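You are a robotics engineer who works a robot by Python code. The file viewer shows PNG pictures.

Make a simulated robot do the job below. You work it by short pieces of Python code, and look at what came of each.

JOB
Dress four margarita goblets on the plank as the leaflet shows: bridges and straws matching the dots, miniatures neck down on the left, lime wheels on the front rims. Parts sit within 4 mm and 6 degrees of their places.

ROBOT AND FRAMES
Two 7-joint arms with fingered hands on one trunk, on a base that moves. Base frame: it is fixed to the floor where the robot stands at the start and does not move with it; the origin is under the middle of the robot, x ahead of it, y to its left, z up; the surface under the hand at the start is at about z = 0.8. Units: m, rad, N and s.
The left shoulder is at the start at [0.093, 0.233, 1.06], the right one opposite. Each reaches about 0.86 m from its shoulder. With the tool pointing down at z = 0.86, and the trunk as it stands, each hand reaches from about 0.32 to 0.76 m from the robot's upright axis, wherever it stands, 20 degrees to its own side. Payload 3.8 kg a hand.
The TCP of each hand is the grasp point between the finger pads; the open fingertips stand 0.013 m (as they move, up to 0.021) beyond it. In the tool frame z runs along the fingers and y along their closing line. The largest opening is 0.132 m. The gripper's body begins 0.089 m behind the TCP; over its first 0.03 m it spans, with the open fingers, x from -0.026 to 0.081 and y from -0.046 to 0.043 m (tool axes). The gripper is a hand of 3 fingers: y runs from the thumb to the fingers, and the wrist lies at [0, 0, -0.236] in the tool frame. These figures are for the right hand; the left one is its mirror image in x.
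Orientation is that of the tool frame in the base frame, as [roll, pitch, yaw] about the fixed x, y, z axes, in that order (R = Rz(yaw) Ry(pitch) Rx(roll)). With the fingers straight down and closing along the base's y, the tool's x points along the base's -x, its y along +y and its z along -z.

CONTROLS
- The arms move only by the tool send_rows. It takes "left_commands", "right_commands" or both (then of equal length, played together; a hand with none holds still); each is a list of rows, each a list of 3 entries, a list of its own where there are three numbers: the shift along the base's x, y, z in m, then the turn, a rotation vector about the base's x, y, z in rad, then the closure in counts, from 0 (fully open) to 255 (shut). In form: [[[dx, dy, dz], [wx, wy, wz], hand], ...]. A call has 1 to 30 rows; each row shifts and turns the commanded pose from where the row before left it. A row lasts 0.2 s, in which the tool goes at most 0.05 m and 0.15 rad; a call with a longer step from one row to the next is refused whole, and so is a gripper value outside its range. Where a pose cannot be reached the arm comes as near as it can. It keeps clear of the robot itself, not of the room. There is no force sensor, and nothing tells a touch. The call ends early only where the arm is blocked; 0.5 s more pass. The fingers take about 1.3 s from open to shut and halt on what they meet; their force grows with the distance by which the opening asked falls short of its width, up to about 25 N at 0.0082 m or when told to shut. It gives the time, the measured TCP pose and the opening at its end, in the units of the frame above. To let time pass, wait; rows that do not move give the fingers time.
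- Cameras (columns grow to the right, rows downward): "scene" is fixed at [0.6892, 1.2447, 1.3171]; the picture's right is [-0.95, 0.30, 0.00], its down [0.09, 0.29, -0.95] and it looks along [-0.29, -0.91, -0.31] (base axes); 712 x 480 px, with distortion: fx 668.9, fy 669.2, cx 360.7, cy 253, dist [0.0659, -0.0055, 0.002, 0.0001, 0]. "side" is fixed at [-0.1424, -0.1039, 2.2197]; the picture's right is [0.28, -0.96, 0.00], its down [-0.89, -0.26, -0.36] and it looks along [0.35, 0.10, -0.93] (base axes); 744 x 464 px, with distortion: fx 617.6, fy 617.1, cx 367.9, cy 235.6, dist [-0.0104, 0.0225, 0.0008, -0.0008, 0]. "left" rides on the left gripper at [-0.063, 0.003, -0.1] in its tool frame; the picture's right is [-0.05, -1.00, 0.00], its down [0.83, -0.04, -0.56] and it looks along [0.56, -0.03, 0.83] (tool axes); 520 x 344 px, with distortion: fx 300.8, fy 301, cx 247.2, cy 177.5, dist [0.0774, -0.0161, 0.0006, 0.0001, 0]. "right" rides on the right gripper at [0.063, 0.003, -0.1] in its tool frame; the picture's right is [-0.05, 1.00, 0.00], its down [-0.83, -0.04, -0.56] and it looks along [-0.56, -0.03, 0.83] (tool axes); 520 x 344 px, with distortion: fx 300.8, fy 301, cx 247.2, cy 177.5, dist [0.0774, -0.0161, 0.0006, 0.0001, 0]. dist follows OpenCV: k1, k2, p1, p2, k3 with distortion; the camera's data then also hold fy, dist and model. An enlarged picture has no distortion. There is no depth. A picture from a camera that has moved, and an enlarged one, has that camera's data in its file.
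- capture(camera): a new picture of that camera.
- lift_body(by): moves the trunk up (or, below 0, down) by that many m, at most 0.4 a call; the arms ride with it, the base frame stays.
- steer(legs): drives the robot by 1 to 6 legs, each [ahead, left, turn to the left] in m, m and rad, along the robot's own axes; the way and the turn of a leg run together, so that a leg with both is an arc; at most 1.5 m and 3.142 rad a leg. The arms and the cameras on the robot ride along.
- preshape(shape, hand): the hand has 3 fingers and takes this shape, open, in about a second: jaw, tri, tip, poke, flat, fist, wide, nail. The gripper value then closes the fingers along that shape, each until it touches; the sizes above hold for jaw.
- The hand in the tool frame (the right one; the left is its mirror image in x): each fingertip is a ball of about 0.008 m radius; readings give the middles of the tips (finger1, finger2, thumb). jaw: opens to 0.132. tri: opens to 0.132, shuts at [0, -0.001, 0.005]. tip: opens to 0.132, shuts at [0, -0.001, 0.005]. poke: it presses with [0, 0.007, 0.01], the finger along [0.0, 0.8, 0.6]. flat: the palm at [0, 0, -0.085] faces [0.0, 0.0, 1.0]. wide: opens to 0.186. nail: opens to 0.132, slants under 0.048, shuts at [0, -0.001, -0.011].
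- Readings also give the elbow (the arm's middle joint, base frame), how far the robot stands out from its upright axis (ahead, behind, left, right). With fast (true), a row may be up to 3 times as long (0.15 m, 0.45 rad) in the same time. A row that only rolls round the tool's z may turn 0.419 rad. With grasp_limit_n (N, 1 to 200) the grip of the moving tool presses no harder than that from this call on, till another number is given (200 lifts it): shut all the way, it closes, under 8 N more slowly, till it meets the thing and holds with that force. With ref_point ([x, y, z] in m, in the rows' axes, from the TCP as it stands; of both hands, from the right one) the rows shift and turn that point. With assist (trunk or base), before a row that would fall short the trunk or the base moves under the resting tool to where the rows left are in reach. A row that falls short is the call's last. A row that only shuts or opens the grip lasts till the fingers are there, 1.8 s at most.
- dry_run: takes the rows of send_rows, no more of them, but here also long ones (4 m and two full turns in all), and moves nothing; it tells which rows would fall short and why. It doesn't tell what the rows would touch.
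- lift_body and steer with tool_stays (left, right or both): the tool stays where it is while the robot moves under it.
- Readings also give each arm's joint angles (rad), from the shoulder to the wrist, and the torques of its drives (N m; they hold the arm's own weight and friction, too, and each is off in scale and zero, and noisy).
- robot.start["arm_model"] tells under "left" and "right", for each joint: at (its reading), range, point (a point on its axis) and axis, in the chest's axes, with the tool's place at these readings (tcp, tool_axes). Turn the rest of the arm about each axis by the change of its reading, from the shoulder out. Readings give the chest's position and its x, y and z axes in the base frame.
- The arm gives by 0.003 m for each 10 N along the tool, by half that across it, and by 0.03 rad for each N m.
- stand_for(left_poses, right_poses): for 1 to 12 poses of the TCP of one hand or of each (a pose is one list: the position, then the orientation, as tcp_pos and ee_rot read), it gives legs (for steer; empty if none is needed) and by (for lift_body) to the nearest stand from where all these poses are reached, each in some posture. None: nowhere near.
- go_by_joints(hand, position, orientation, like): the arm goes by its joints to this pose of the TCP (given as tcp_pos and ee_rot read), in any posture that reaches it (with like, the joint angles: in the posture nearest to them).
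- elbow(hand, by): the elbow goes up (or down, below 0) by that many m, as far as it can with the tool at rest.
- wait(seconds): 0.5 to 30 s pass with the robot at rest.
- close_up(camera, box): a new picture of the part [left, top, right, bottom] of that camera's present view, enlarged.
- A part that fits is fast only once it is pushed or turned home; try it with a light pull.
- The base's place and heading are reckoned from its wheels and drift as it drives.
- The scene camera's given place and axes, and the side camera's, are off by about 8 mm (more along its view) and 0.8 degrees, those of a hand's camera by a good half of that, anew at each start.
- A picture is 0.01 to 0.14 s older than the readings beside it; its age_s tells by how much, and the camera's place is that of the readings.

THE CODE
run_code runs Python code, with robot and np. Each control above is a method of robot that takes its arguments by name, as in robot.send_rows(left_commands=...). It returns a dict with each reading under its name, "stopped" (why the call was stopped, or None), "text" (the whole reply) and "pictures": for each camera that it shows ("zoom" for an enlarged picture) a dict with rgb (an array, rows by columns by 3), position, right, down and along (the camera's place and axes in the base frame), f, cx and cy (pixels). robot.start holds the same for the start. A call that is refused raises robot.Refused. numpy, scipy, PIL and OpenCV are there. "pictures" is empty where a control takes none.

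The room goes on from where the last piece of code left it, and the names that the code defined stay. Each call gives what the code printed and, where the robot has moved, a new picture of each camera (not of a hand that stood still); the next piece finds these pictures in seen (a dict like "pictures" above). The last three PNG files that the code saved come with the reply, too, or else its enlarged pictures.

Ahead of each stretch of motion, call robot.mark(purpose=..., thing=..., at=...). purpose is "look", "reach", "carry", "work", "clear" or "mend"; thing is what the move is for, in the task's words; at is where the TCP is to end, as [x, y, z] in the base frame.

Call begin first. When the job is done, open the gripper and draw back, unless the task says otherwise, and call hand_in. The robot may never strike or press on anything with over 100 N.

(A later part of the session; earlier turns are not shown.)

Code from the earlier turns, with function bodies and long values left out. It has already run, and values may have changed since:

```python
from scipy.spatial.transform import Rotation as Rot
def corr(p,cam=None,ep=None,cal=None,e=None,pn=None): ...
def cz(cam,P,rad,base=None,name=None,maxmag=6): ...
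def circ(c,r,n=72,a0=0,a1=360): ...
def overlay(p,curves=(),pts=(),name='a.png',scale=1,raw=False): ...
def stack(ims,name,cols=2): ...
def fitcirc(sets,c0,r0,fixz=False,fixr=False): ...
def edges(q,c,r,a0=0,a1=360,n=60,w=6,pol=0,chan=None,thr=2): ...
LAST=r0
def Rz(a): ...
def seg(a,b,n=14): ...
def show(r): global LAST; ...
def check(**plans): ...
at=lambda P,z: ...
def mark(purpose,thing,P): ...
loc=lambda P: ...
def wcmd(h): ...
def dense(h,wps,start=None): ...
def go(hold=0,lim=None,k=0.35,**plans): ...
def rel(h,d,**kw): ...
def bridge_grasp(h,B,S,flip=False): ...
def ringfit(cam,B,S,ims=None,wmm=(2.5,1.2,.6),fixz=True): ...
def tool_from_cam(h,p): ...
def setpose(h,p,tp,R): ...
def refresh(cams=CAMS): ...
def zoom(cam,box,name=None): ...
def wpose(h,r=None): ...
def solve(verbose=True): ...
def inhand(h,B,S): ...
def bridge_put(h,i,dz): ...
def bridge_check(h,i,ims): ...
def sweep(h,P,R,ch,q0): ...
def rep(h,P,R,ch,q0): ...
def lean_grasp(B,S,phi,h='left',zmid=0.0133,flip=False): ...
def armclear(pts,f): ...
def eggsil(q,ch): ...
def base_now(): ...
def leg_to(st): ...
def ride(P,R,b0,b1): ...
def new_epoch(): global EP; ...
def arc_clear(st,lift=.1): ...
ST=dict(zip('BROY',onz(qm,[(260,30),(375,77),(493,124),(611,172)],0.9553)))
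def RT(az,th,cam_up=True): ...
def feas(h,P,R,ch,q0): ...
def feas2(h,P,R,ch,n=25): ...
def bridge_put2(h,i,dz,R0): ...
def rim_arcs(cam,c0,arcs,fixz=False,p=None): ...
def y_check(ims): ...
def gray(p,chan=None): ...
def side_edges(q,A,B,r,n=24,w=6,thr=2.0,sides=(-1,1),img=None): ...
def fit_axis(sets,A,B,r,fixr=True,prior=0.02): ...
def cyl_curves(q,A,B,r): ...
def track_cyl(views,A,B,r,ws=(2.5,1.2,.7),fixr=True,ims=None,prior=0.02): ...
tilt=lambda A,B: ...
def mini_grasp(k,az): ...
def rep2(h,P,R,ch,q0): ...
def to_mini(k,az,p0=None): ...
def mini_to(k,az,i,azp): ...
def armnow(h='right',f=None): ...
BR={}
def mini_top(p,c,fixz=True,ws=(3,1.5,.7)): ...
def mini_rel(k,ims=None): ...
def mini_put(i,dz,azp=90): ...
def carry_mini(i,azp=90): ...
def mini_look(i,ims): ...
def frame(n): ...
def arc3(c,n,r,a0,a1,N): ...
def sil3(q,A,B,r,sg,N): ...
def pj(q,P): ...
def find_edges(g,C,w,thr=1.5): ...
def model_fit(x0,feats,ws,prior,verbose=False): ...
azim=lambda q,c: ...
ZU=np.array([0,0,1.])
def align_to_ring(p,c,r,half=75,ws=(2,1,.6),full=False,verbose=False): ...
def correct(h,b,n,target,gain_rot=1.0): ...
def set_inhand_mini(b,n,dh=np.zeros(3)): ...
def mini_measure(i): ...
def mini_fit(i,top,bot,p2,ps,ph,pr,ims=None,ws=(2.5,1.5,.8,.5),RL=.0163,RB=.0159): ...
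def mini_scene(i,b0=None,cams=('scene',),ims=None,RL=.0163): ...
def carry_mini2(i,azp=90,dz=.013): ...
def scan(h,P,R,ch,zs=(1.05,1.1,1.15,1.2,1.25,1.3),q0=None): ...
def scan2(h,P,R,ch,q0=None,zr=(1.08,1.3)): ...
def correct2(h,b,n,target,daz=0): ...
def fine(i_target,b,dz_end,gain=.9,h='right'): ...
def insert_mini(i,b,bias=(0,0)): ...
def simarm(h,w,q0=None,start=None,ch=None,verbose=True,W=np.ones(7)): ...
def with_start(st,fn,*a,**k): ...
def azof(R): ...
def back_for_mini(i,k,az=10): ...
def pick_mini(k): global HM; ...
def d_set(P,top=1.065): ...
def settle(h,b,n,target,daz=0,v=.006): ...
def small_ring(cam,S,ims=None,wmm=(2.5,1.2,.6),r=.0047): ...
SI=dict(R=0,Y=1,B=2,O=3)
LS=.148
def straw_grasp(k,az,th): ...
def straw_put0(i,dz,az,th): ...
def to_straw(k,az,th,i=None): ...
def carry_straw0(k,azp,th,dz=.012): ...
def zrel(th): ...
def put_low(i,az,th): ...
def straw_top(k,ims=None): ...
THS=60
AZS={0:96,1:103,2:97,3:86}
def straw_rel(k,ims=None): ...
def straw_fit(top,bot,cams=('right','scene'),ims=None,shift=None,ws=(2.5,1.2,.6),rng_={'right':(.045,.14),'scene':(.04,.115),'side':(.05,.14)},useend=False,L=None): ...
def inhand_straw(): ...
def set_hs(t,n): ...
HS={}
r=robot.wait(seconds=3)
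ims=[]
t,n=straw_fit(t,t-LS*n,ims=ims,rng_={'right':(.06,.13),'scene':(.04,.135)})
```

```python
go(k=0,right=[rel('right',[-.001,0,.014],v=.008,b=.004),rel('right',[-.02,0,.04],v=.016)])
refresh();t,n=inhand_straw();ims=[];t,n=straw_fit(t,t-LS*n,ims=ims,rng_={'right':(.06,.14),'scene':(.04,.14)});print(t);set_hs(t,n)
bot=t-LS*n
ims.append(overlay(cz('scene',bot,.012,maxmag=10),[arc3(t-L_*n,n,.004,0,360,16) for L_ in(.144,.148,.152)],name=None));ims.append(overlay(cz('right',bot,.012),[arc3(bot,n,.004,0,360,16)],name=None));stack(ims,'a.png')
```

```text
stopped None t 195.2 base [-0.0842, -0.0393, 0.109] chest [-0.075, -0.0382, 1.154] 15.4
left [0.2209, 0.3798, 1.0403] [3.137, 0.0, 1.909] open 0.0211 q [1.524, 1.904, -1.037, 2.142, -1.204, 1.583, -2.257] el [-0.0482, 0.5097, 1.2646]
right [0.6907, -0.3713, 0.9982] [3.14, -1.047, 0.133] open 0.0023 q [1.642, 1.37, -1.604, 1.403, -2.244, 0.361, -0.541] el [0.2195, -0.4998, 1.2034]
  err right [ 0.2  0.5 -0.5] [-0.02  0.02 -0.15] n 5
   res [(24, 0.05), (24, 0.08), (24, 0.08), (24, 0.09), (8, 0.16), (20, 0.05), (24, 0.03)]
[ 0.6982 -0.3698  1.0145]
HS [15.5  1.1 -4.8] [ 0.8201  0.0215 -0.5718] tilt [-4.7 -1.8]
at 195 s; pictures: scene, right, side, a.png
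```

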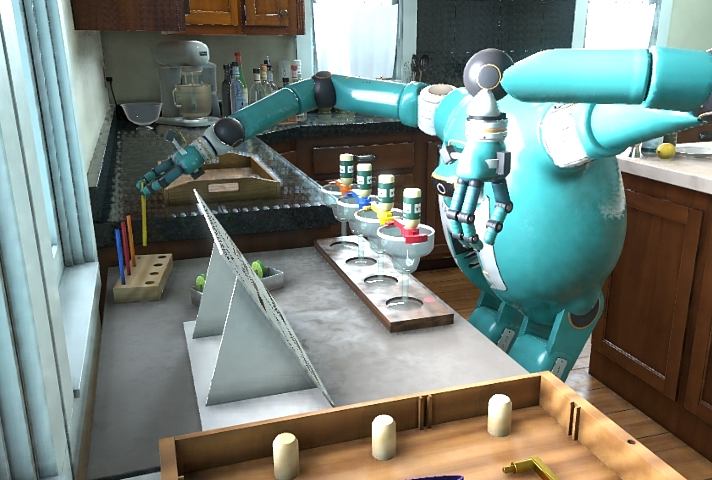

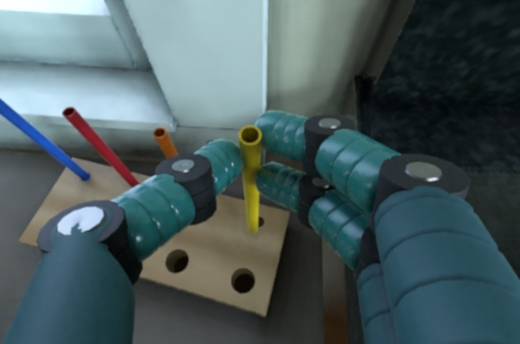

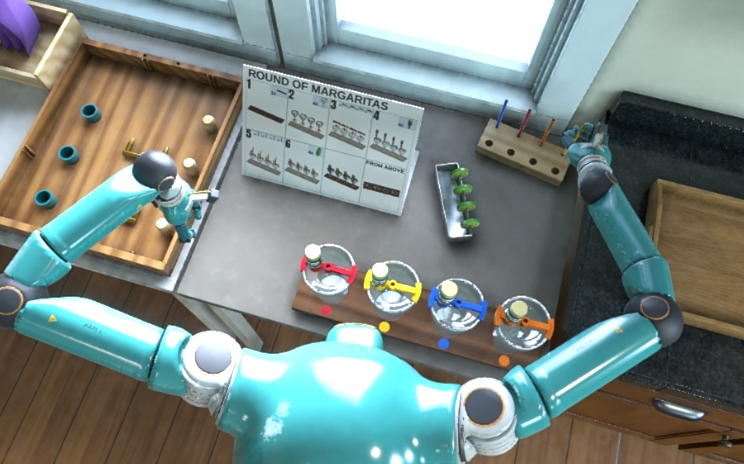

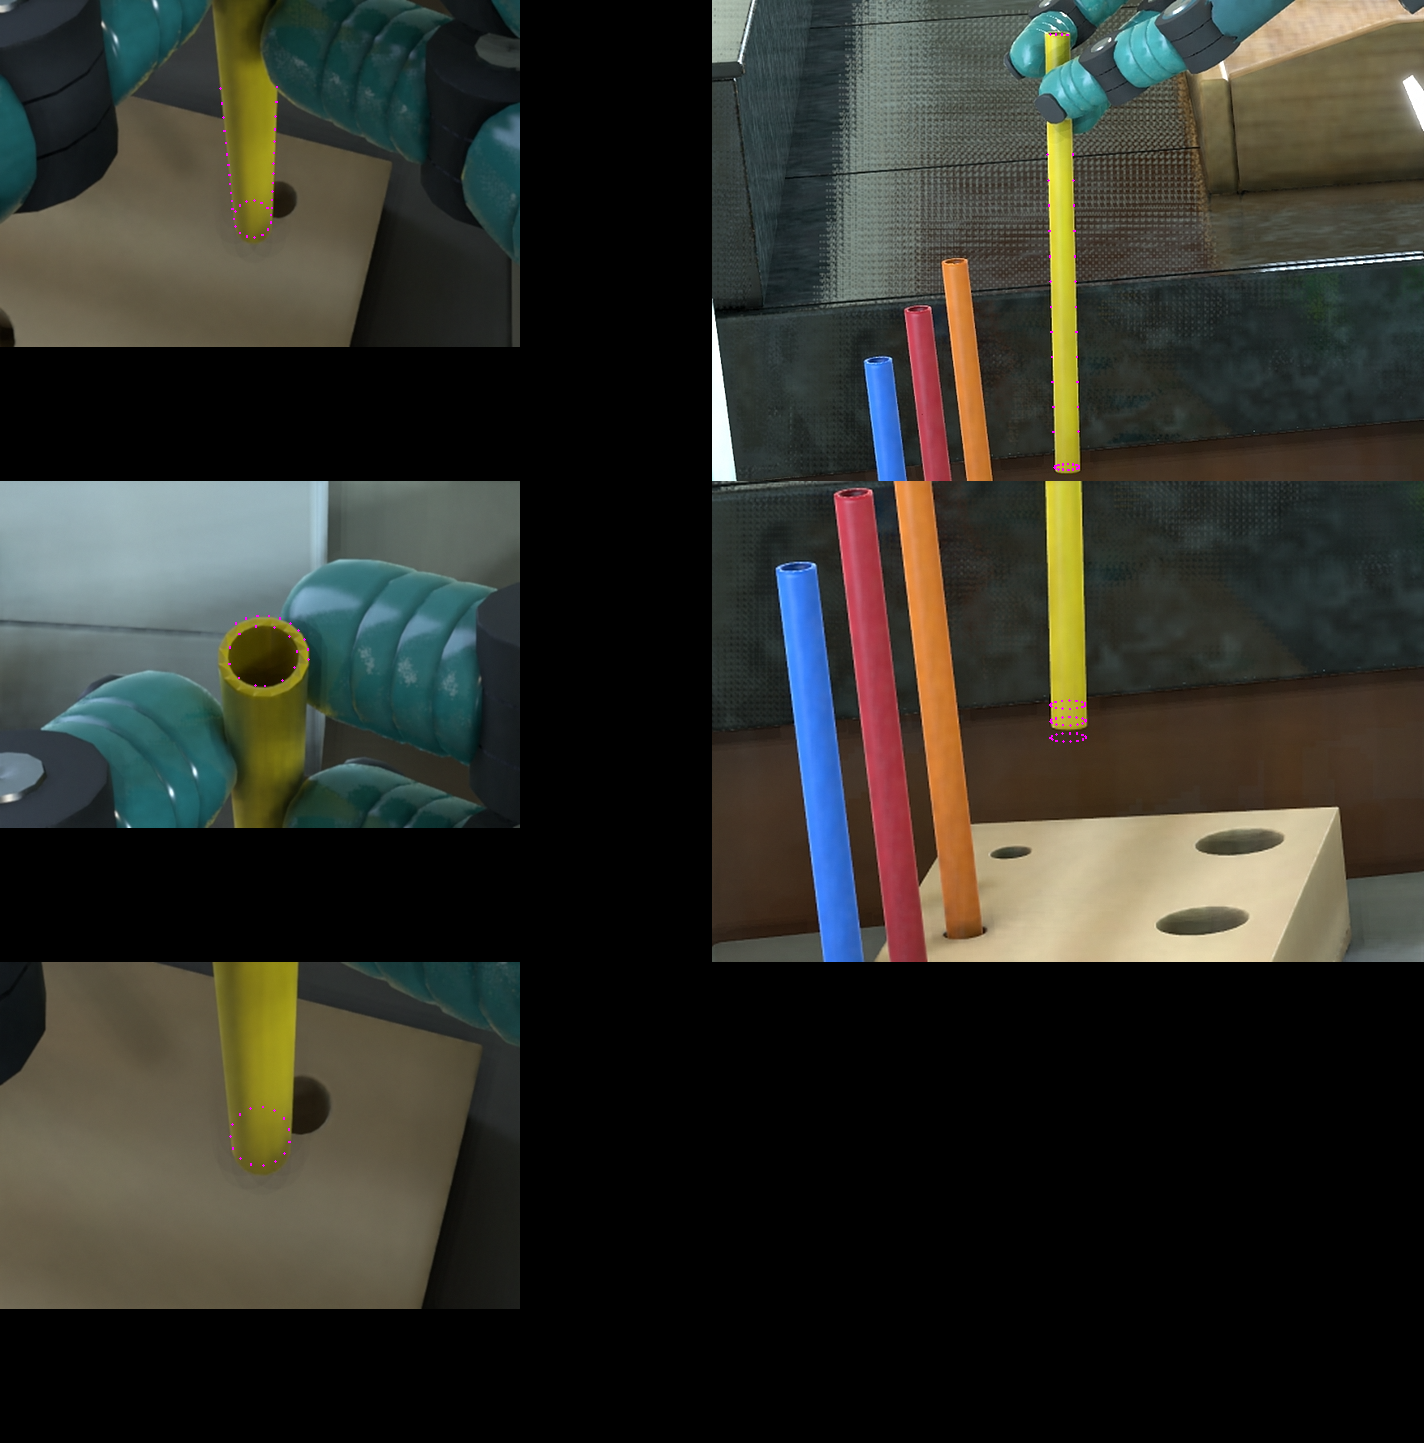

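```python
LS=.149
t,n=straw_fit(t,t-LS*n,rng_={'right':(.06,.14),'scene':(.04,.14)},useend=True);set_hs(t,n)
r=robot.wait(seconds=1.5);show(r);print(LAST['right_fingertips'])
refresh();t,n=inhand_straw();ims=[];t,n=straw_fit(t,t-LS*n,ims=ims,rng_={'right':(.06,.14),'scene':(.04,.14)},useend=True);print(t);set_hs(t,n);stack(ims,'a.png')
```

```text
res [(24, 0.04), (24, 0.05), (14, 0.38), (24, 0.02), (24, 0.06), (8, 0.39), (20, 0.03), (24, 0.04)]
HS [15.3  1.1 -4.4] [ 0.8216  0.0213 -0.5697] tilt [-4.55 -1.78]
stopped None t 196.7 base [-0.0842, -0.0393, 0.109] chest [-0.075, -0.0382, 1.154] 15.4
left [0.2209, 0.3798, 1.0404] [3.137, 0.0, 1.909] open 0.0211 q [1.524, 1.904, -1.037, 2.142, -1.204, 1.583, -2.257] el [-0.0482, 0.5097, 1.2646]
right [0.6908, -0.3716, 0.9983] [3.14, -1.047, 0.133] open 0.0023 q [1.642, 1.37, -1.604, 1.401, -2.244, 0.36, -0.543] el [0.2195, -0.4998, 1.2034]
[[0.0128, 0.0095, 0.0048], [-0.0116, 0.01, 0.006], [-0.0004, -0.0101, 0.0039]]
   res [(24, 0.02), (24, 0.02), (14, 0.47), (24, 0.0), (24, 0.08), (8, 0.21), (20, 0.04), (24, 0.04)]
[ 0.6985 -0.37    1.0144]
HS [15.4  1.1 -4.5] [ 0.821   0.0205 -0.5705] tilt [-4.62 -1.74]
at 197 s; pictures: scene, side, a.png
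```

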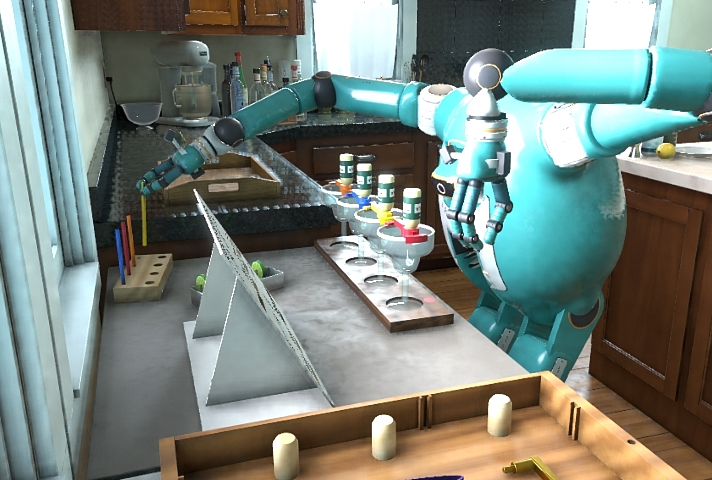

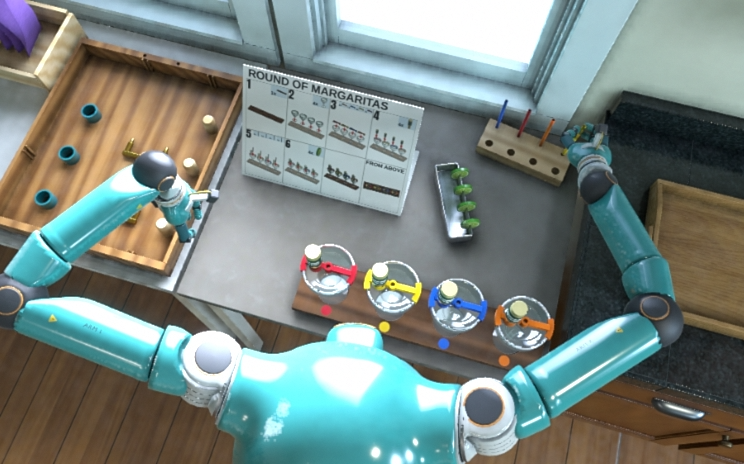

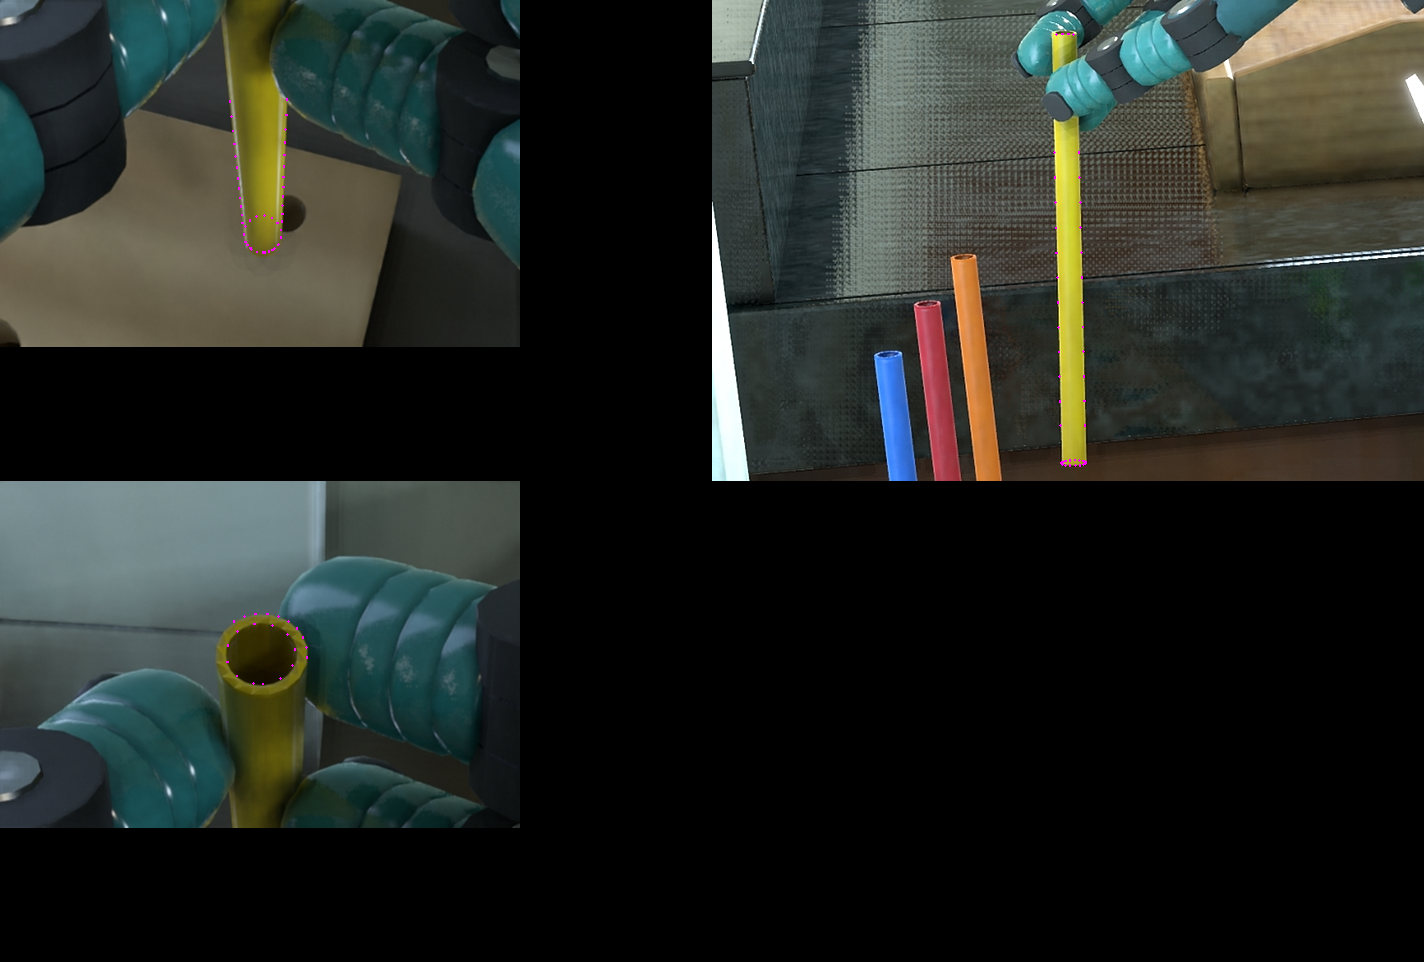

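```python
def straw_put(i,dz,azp):
    R0=RT(azp,THS);n=R0@HS['n'];R=Rot.from_rotvec(np.cross(n,ZU)).as_matrix()@R0
    return BR[i][1]+[0,0,dz+LS]-R@HS['top'],R
def carry_straw(k,dz=.012,lift=0):
    i=SI[k];azp=AZS[i];T,R=straw_put(i,dz,azp);p0=wcmd('right')[0]+[0,0,lift]
    w=[dict(p=p0,v=.012,b=.006)] if lift else []
    w+=[dict(p=p0+[-.08,0,.07],b=.05),dict(p=[.41,(T[1]+p0[1])/2+(.10 if i==0 else .06 if i==1 else -.01),T[2]+.01],R=Rz(-35)@R,b=.08)]
    return w+[dict(p=T+[0,0,.01],R=R,b=.008),dict(p=T,v=.01)]
def straw_measure(i,useend=True):
    refresh();t,n=inhand_straw();S=BR[i][1];pr=cz('right',S,.02)
    ims=[];return t,n,pr
w=carry_straw('Y');simarm('right',w+[dict(p=w[-1]['p']-[0,0,.07])])
if check(right=w+[dict(p=w[-1]['p']-[0,0,.07])]):
    mark('carry','yellow straw to the yellow bridge',w[-1]['p']-[0,0,.07])
    go(right=w);print(armnow())
    refresh();t,n=inhand_straw();S=BR[1][1];cv=[circ(S,.0047,20),circ(S,.0095,30),arc3(t-LS*n,n,.004,0,360,16),seg(t,t-LS*n,20)]
    stack([overlay(cz('right',S+[0,0,.006],.02),cv,name=None,scale=1.35),overlay(cz('scene',S+[0,0,.08],.09),cv,name=None),overlay(cz('side',S+[0,0,.05],.05),cv,name=None)],'a.png')
```

```text
rows 24 maxerr 0.0000 max q4 2.43 min margins [1.01 0.76 0.97 0.08 0.6  1.27 0.54] clear set 0.105 leaf 0.370
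  elbow z [1.21 1.23 1.25 1.26 1.26 1.27 1.27 1.27 1.27 1.27 1.27 1.25] end q [ 1.81  1.58 -1.42  2.43 -0.7   0.58 -2.46] el [ 0.17  -0.527  1.251]
24 rows: every row is in reach
stopped None t 201.2 base [-0.0842, -0.0393, 0.109] chest [-0.0748, -0.0384, 1.1534] 15.7
left [0.2209, 0.3797, 1.0404] [3.137, 0.0, 1.909] open 0.0211 q [1.529, 1.909, -1.031, 2.143, -1.201, 1.587, -2.257] el [-0.0489, 0.5082, 1.2613]
right [0.2236, -0.0569, 1.136] [3.109, -0.969, 1.825] open 0.0028 q [1.981, 1.613, -1.361, 2.372, -0.541, 0.712, -2.393] el [0.1573, -0.5251, 1.2732]
  err right [-0.   0.5 -0.1] [0.29 0.18 0.17] n 20
0.168
at 201 s; pictures: scene, right, side, a.png
```

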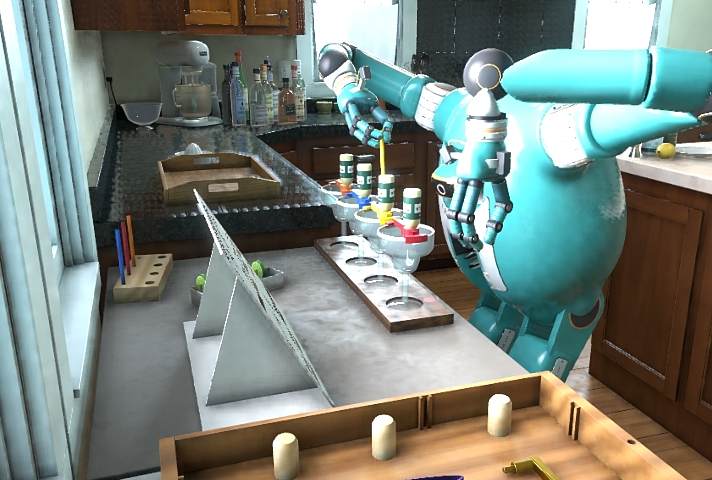

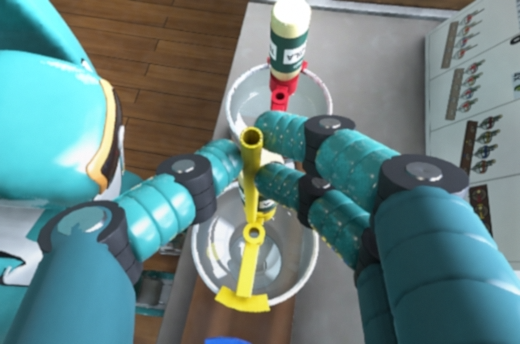

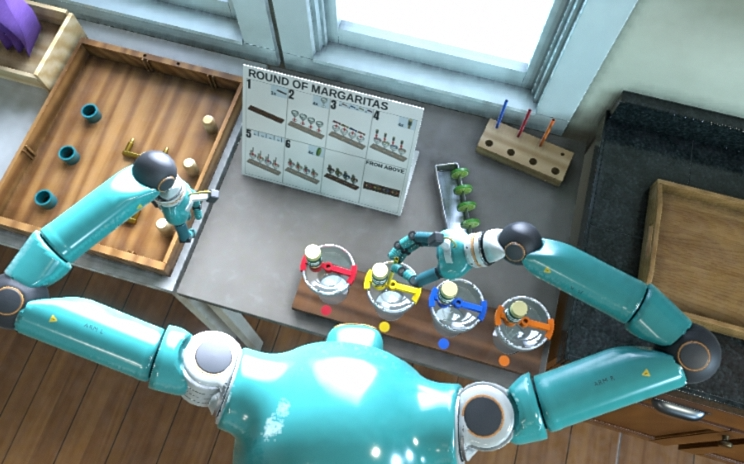

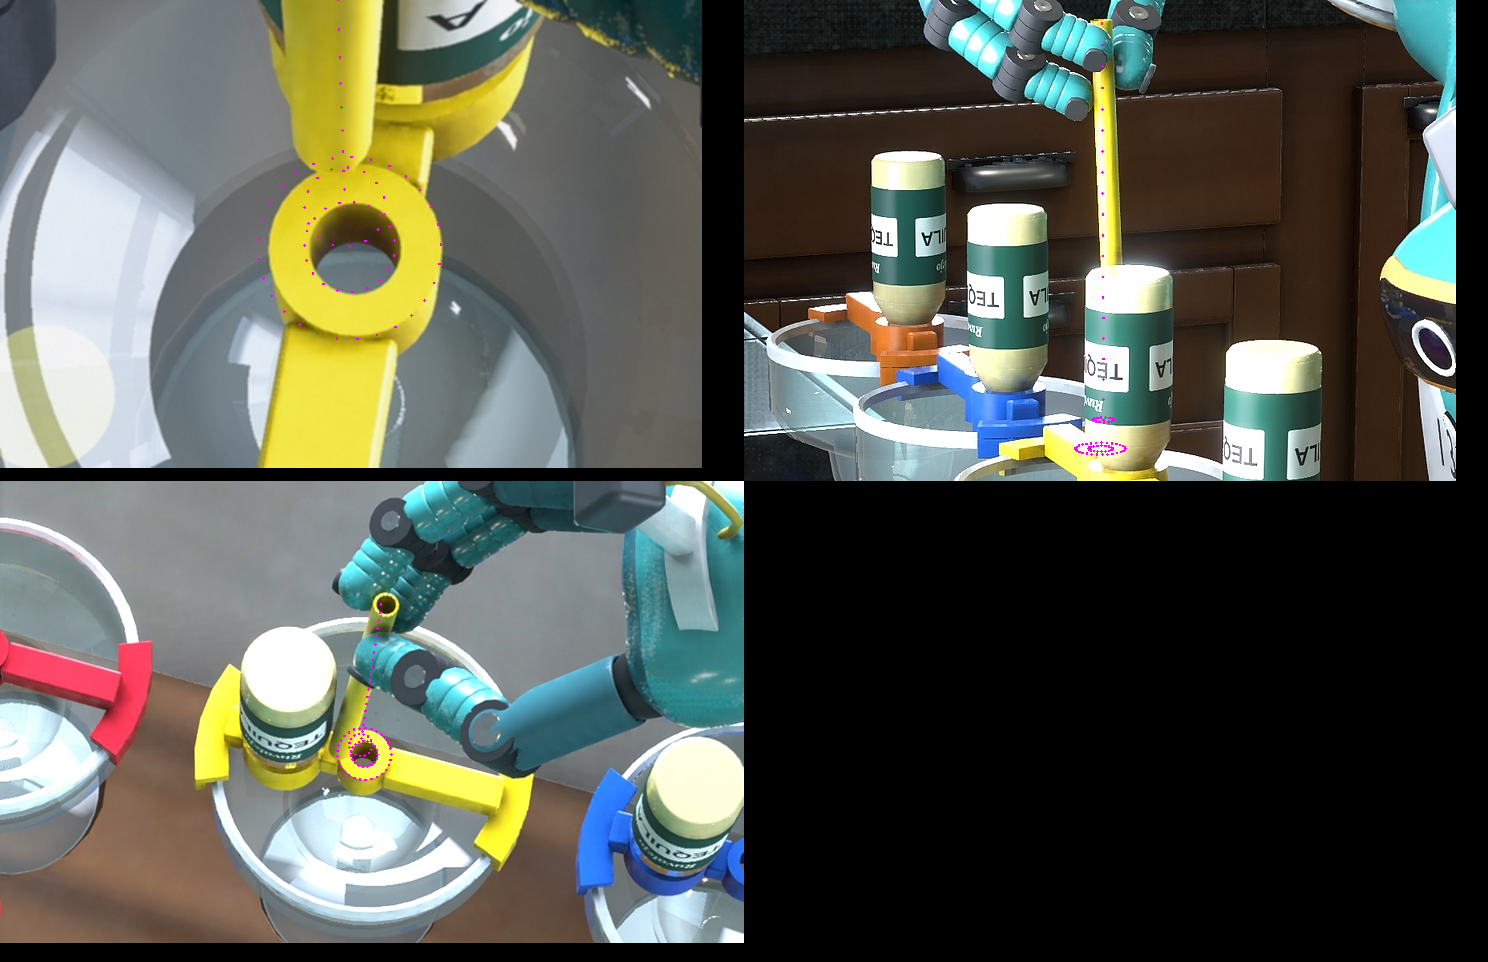

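```python
def ring_shift(i):
    S=BR[i][1];p=cz('right',S,.02);q=corr(p);c=S.copy();ppm=q['f']/((c-q['position'])@q['along'])/1000
    a=azim(q,c)
    for w in(2.2,1.2,.5):
        e1=edges(q,c,.0047,a-85,a+85,w=max(2.5,w*ppm),pol=1,thr=.8);c,_,e=fitcirc([(q,e1)],c,.0047,True,True)
    print('ring seen off by',((c-S)*1000).round(1),round(e,2));return c-S
def straw_measure(i,guess=None,cams=('right','scene','side'),useend=True,ws=(2.2,1.2,.6,.4)):
    refresh();t,n=inhand_straw();S=BR[i][1];dh=ring_shift(i);t=t-dh
    bot=t-LS*n if guess is None else t-LS*n+guess
    ims=[];vis=max(.05,t[2]-1.073)
    t,n=straw_fit(t,bot,cams=cams,ims=ims,shift=dh,ws=ws,rng_={'right':(.06,.138),'scene':(.042,vis),'side':(.075,.135)},useend=useend)
    b=t-LS*n;print('foot-ring mm',((b-S)*1000).round(2));stack(ims,'a.png');set_hs(t+dh,n);return b,n
b,n=straw_measure(1,guess=np.array([-.002,.006,0]))
```

```text
ring seen off by [ 0.6 -0.1  0. ] 0.01
   res [(24, 0.07), (24, 0.12), (14, 0.06), (24, 0.17), (24, 0.01), (8, 0.03), (24, 0.06), (24, 0.06), (20, 0.05), (24, 0.06)]
foot-ring mm [-3.94  8.26 13.11]
HS [15.5  1.4 -6.6] [ 0.7862  0.0296 -0.6173] tilt [ 1.44 -3.43]
at 201 s; pictures: a.png
```

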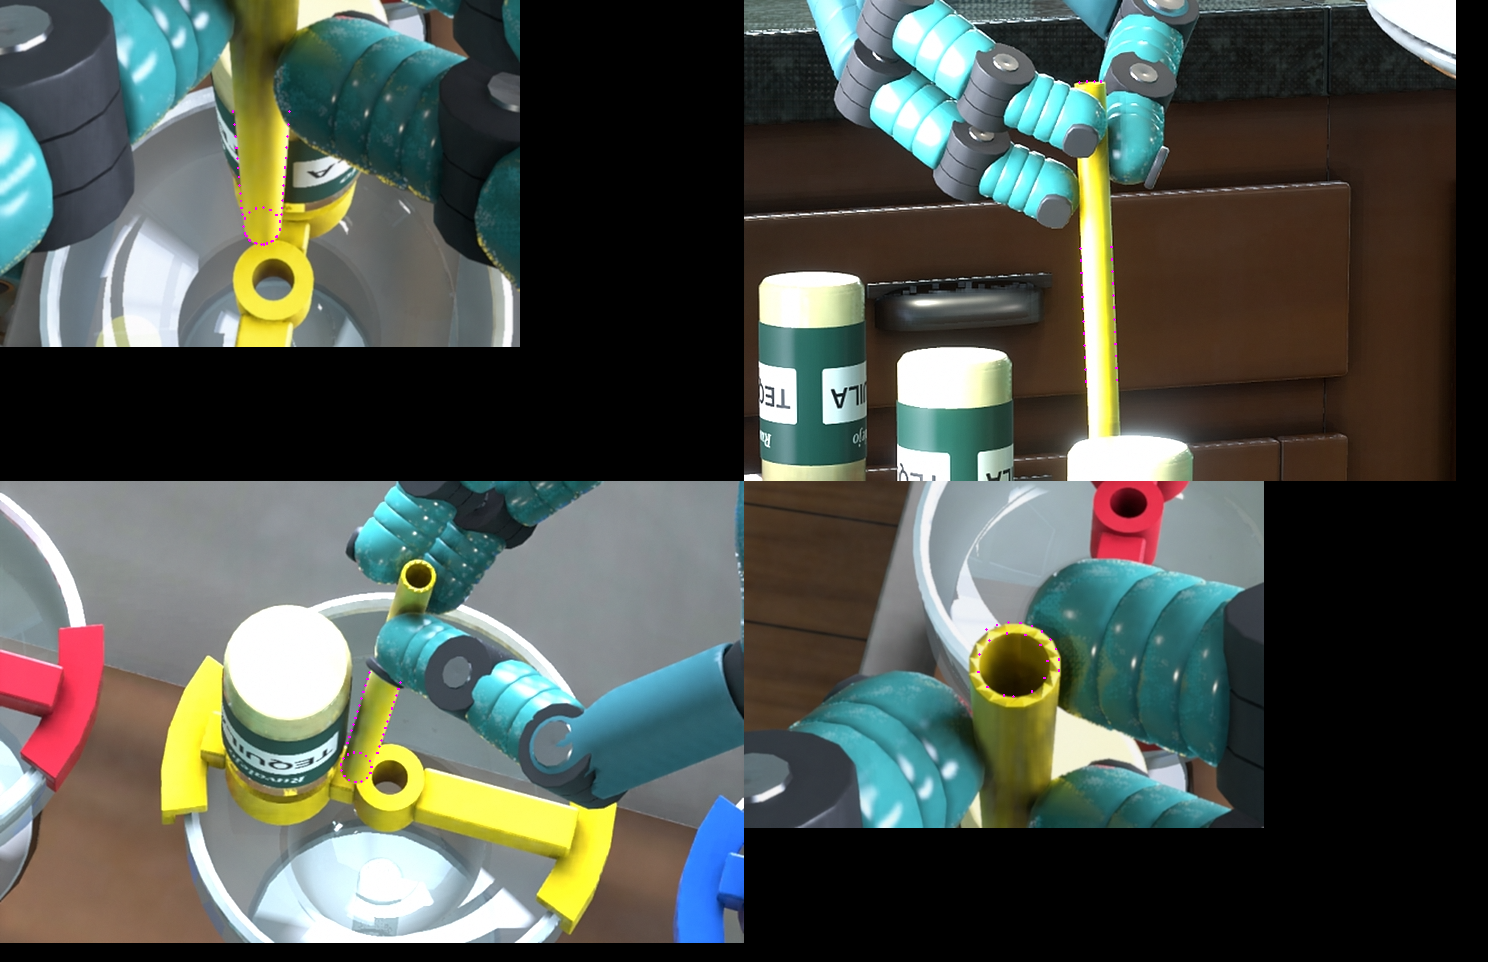

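```python
w=settle('right',b,n,BR[1][1]+[0,0,.004],v=.004)
simarm('right',w+[dict(p=w[-1]['p']-[0,0,.06])])
go(k=0,right=w);print(LAST['right_fingertips'])
b,n=straw_measure(1)
```

```text
rows 9 maxerr 0.0000 max q4 2.43 min margins [0.94 0.96 1.09 0.08 2.1  1.26 0.64] clear set 0.119 leaf 0.398
  elbow z [1.28 1.28 1.28 1.27 1.26] end q [ 1.91  1.56 -1.48  2.43 -0.76  0.61 -2.37] el [ 0.173 -0.521  1.262]
stopped None t 202.3 base [-0.0842, -0.0393, 0.109] chest [-0.0747, -0.0383, 1.1534] 15.7
left [0.2209, 0.3798, 1.0403] [3.137, 0.0, 1.909] open 0.0211 q [1.529, 1.909, -1.031, 2.143, -1.201, 1.587, -2.257] el [-0.0489, 0.5082, 1.2613]
right [0.2252, -0.0578, 1.1271] [3.096, -0.9, 1.836] open 0.0028 q [2.018, 1.588, -1.379, 2.374, -0.627, 0.742, -2.311] el [0.163, -0.521, 1.2784]
  err right [ 1.  -0.3 -0.4] [-0.09  0.11  0.14] n 4
[[0.0128, 0.0095, 0.0048], [-0.0116, 0.01, 0.006], [-0.0004, -0.0101, 0.0039]]
ring seen off by [ 1.5 -0.3  0. ] 0.01
   res [(24, 0.15), (21, 0.3), (14, 0.08), (24, 0.21), (24, 0.09), (8, 0.07), (11, 0.37), (24, 0.2), (16, 0.25), (20, 0.15)]
foot-ring mm [ 0.43 -1.37  3.88]
HS [15.3  1.  -5.5] [ 0.7909  0.0265 -0.6114] tilt [-0.3   0.59]
at 202 s; pictures: scene, right, side, a.png
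```

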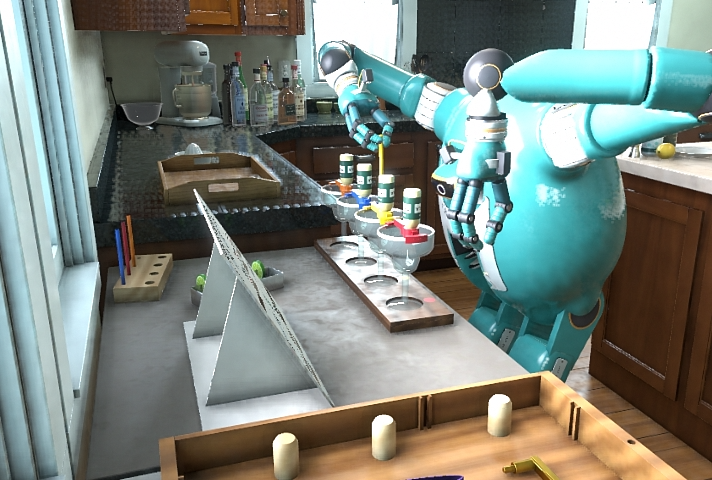

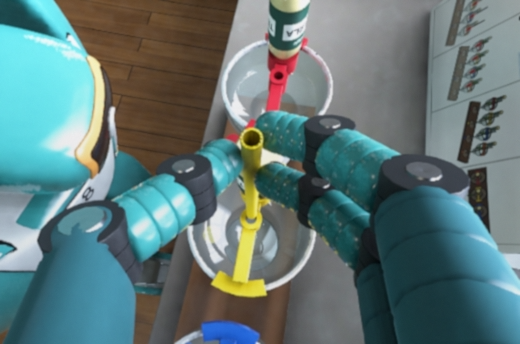

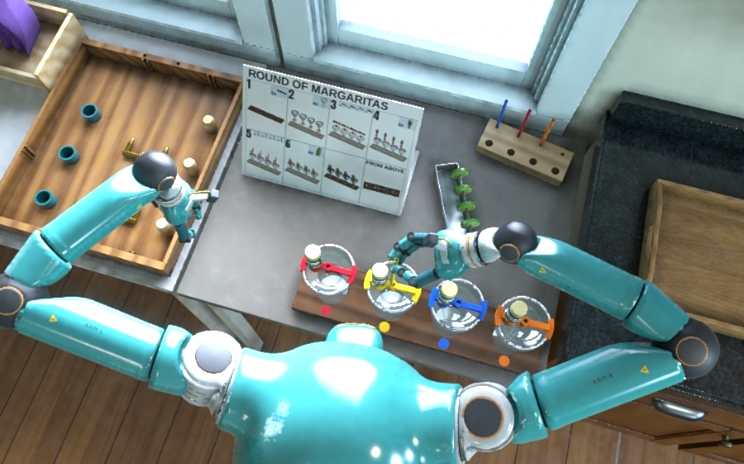

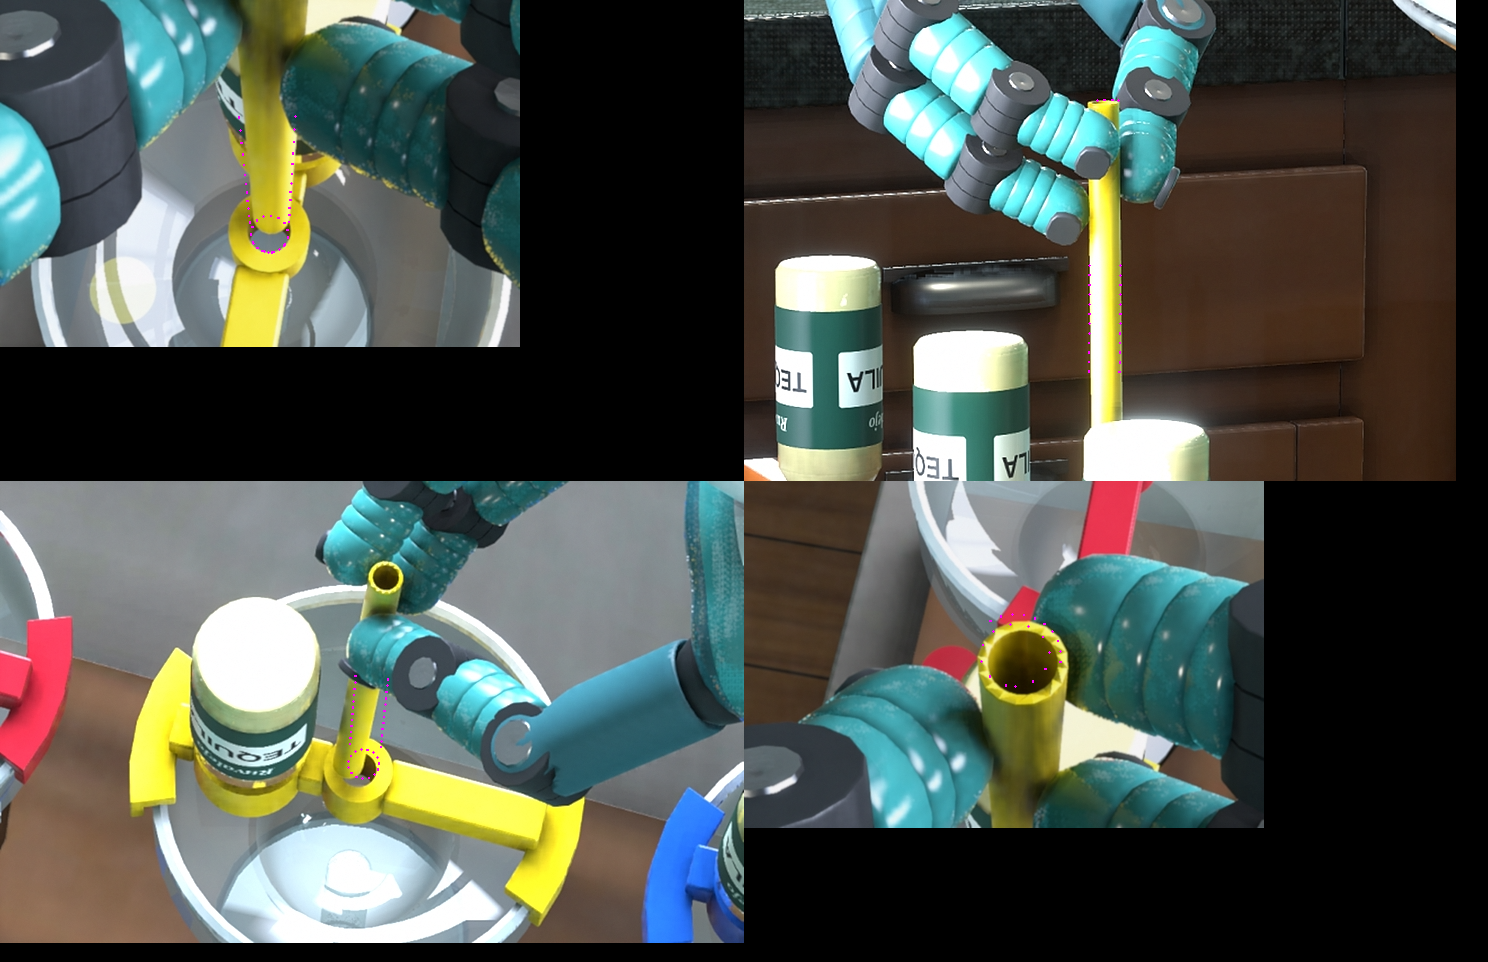

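```python
def straw_measure(i,guess=(0,0,0),cams=('right','scene','side'),useend=True):
    refresh();t,n=inhand_straw();S=BR[i][1];dh=ring_shift(i)
    # the top is fixed in the hand camera's picture: find it first
    t=t-dh;bot=t-LS*n+np.array(guess);vis=max(.05,t[2]-1.073);rg={'right':(.065,.135),'scene':(.042,vis),'side':(.08,.13)}
    t,n=straw_fit(t,bot,cams=cams,shift=dh,ws=(3.2,2.,1.),rng_=rg,useend=False)
    print('   sides only: foot-ring',((t-LS*n-S)*1000).round(2))
    ims=[];t,n=straw_fit(t,t-LS*n,cams=cams,ims=ims,shift=dh,ws=(.8,.5),rng_=rg,useend=useend)
    b=t-LS*n;print('foot-ring mm',((b-S)*1000).round(2));stack(ims,'a.png');set_hs(t+dh,n);return b,n
b,n=straw_measure(1,guess=[-.001,.004,0])
```

```text
ring seen off by [ 1.5 -0.3  0. ] 0.01
   res [(24, 0.04), (24, 0.08), (24, 0.1), (24, 0.03), (8, 0.03), (23, 0.01), (24, 0.01), (20, 0.03), (22, 0.03)]
   sides only: foot-ring [-0.01  2.59  3.96]
   res [(24, 0.02), (24, 0.06), (14, 0.07), (24, 0.07), (24, 0.0), (8, 0.0), (24, 0.01), (24, 0.03), (20, 0.02), (24, 0.03)]
foot-ring mm [-0.04  2.65  3.98]
HS [14.9  1.5 -6.1] [ 0.7709  0.027  -0.6364] tilt [ 0.15 -1.19]
at 202 s; pictures: a.png
```

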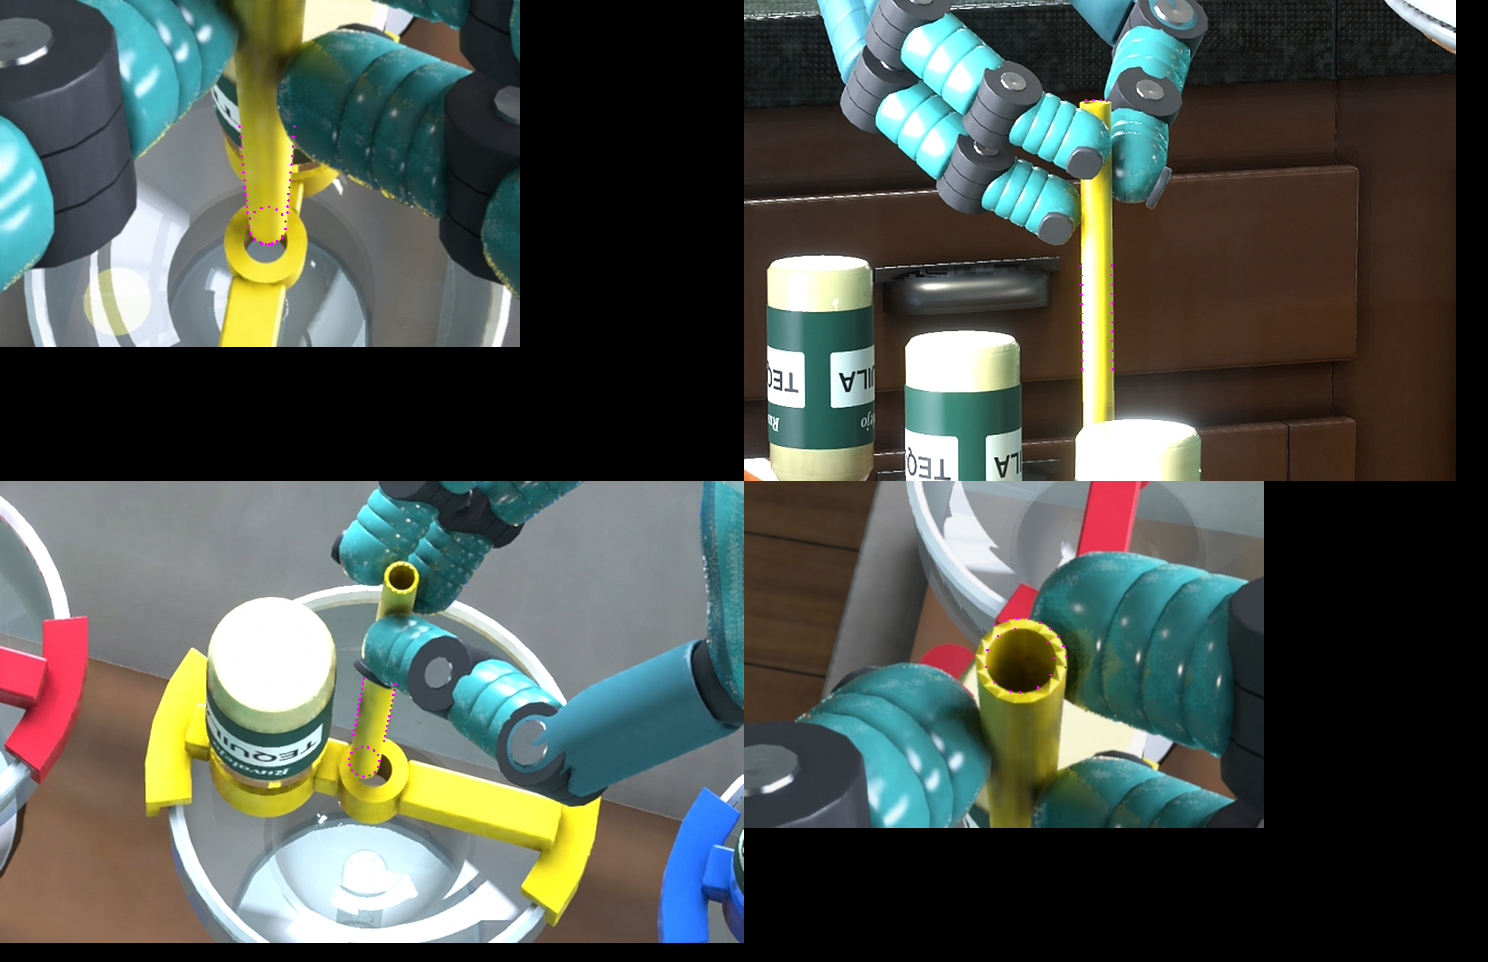

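```python
fine(BR[1][1],b,.001,gain=.9)
b,n=straw_measure(1)
```

```text
stopped None t 202.9 base [-0.0842, -0.0393, 0.109] chest [-0.0748, -0.0384, 1.1534] 15.7
left [0.2209, 0.3798, 1.0404] [3.137, 0.0, 1.909] open 0.0211 q [1.529, 1.909, -1.031, 2.143, -1.201, 1.587, -2.257] el [-0.0489, 0.5082, 1.2613]
right [0.225, -0.0598, 1.1233] [3.099, -0.9, 1.833] open 0.0027 q [2.005, 1.599, -1.379, 2.377, -0.625, 0.74, -2.325] el [0.1621, -0.5217, 1.2792]
ring seen off by [ 0.9 -0.5  0. ] 0.01
   res [(23, 0.01), (23, 0.09), (24, 0.12), (24, 0.03), (8, 0.04), (24, 0.01), (24, 0.07), (20, 0.06), (22, 0.05)]
   sides only: foot-ring [0.05 0.79 0.61]
   res [(24, 0.02), (24, 0.06), (14, 0.07), (24, 0.13), (24, 0.0), (8, 0.04), (24, 0.02), (24, 0.08), (20, 0.03), (24, 0.05)]
foot-ring mm [0.02 0.88 0.65]
HS [15.2  1.5 -7.1] [ 0.7642  0.0259 -0.6444] tilt [ 0.27 -1.77]
at 203 s; pictures: scene, right, side, a.png
```

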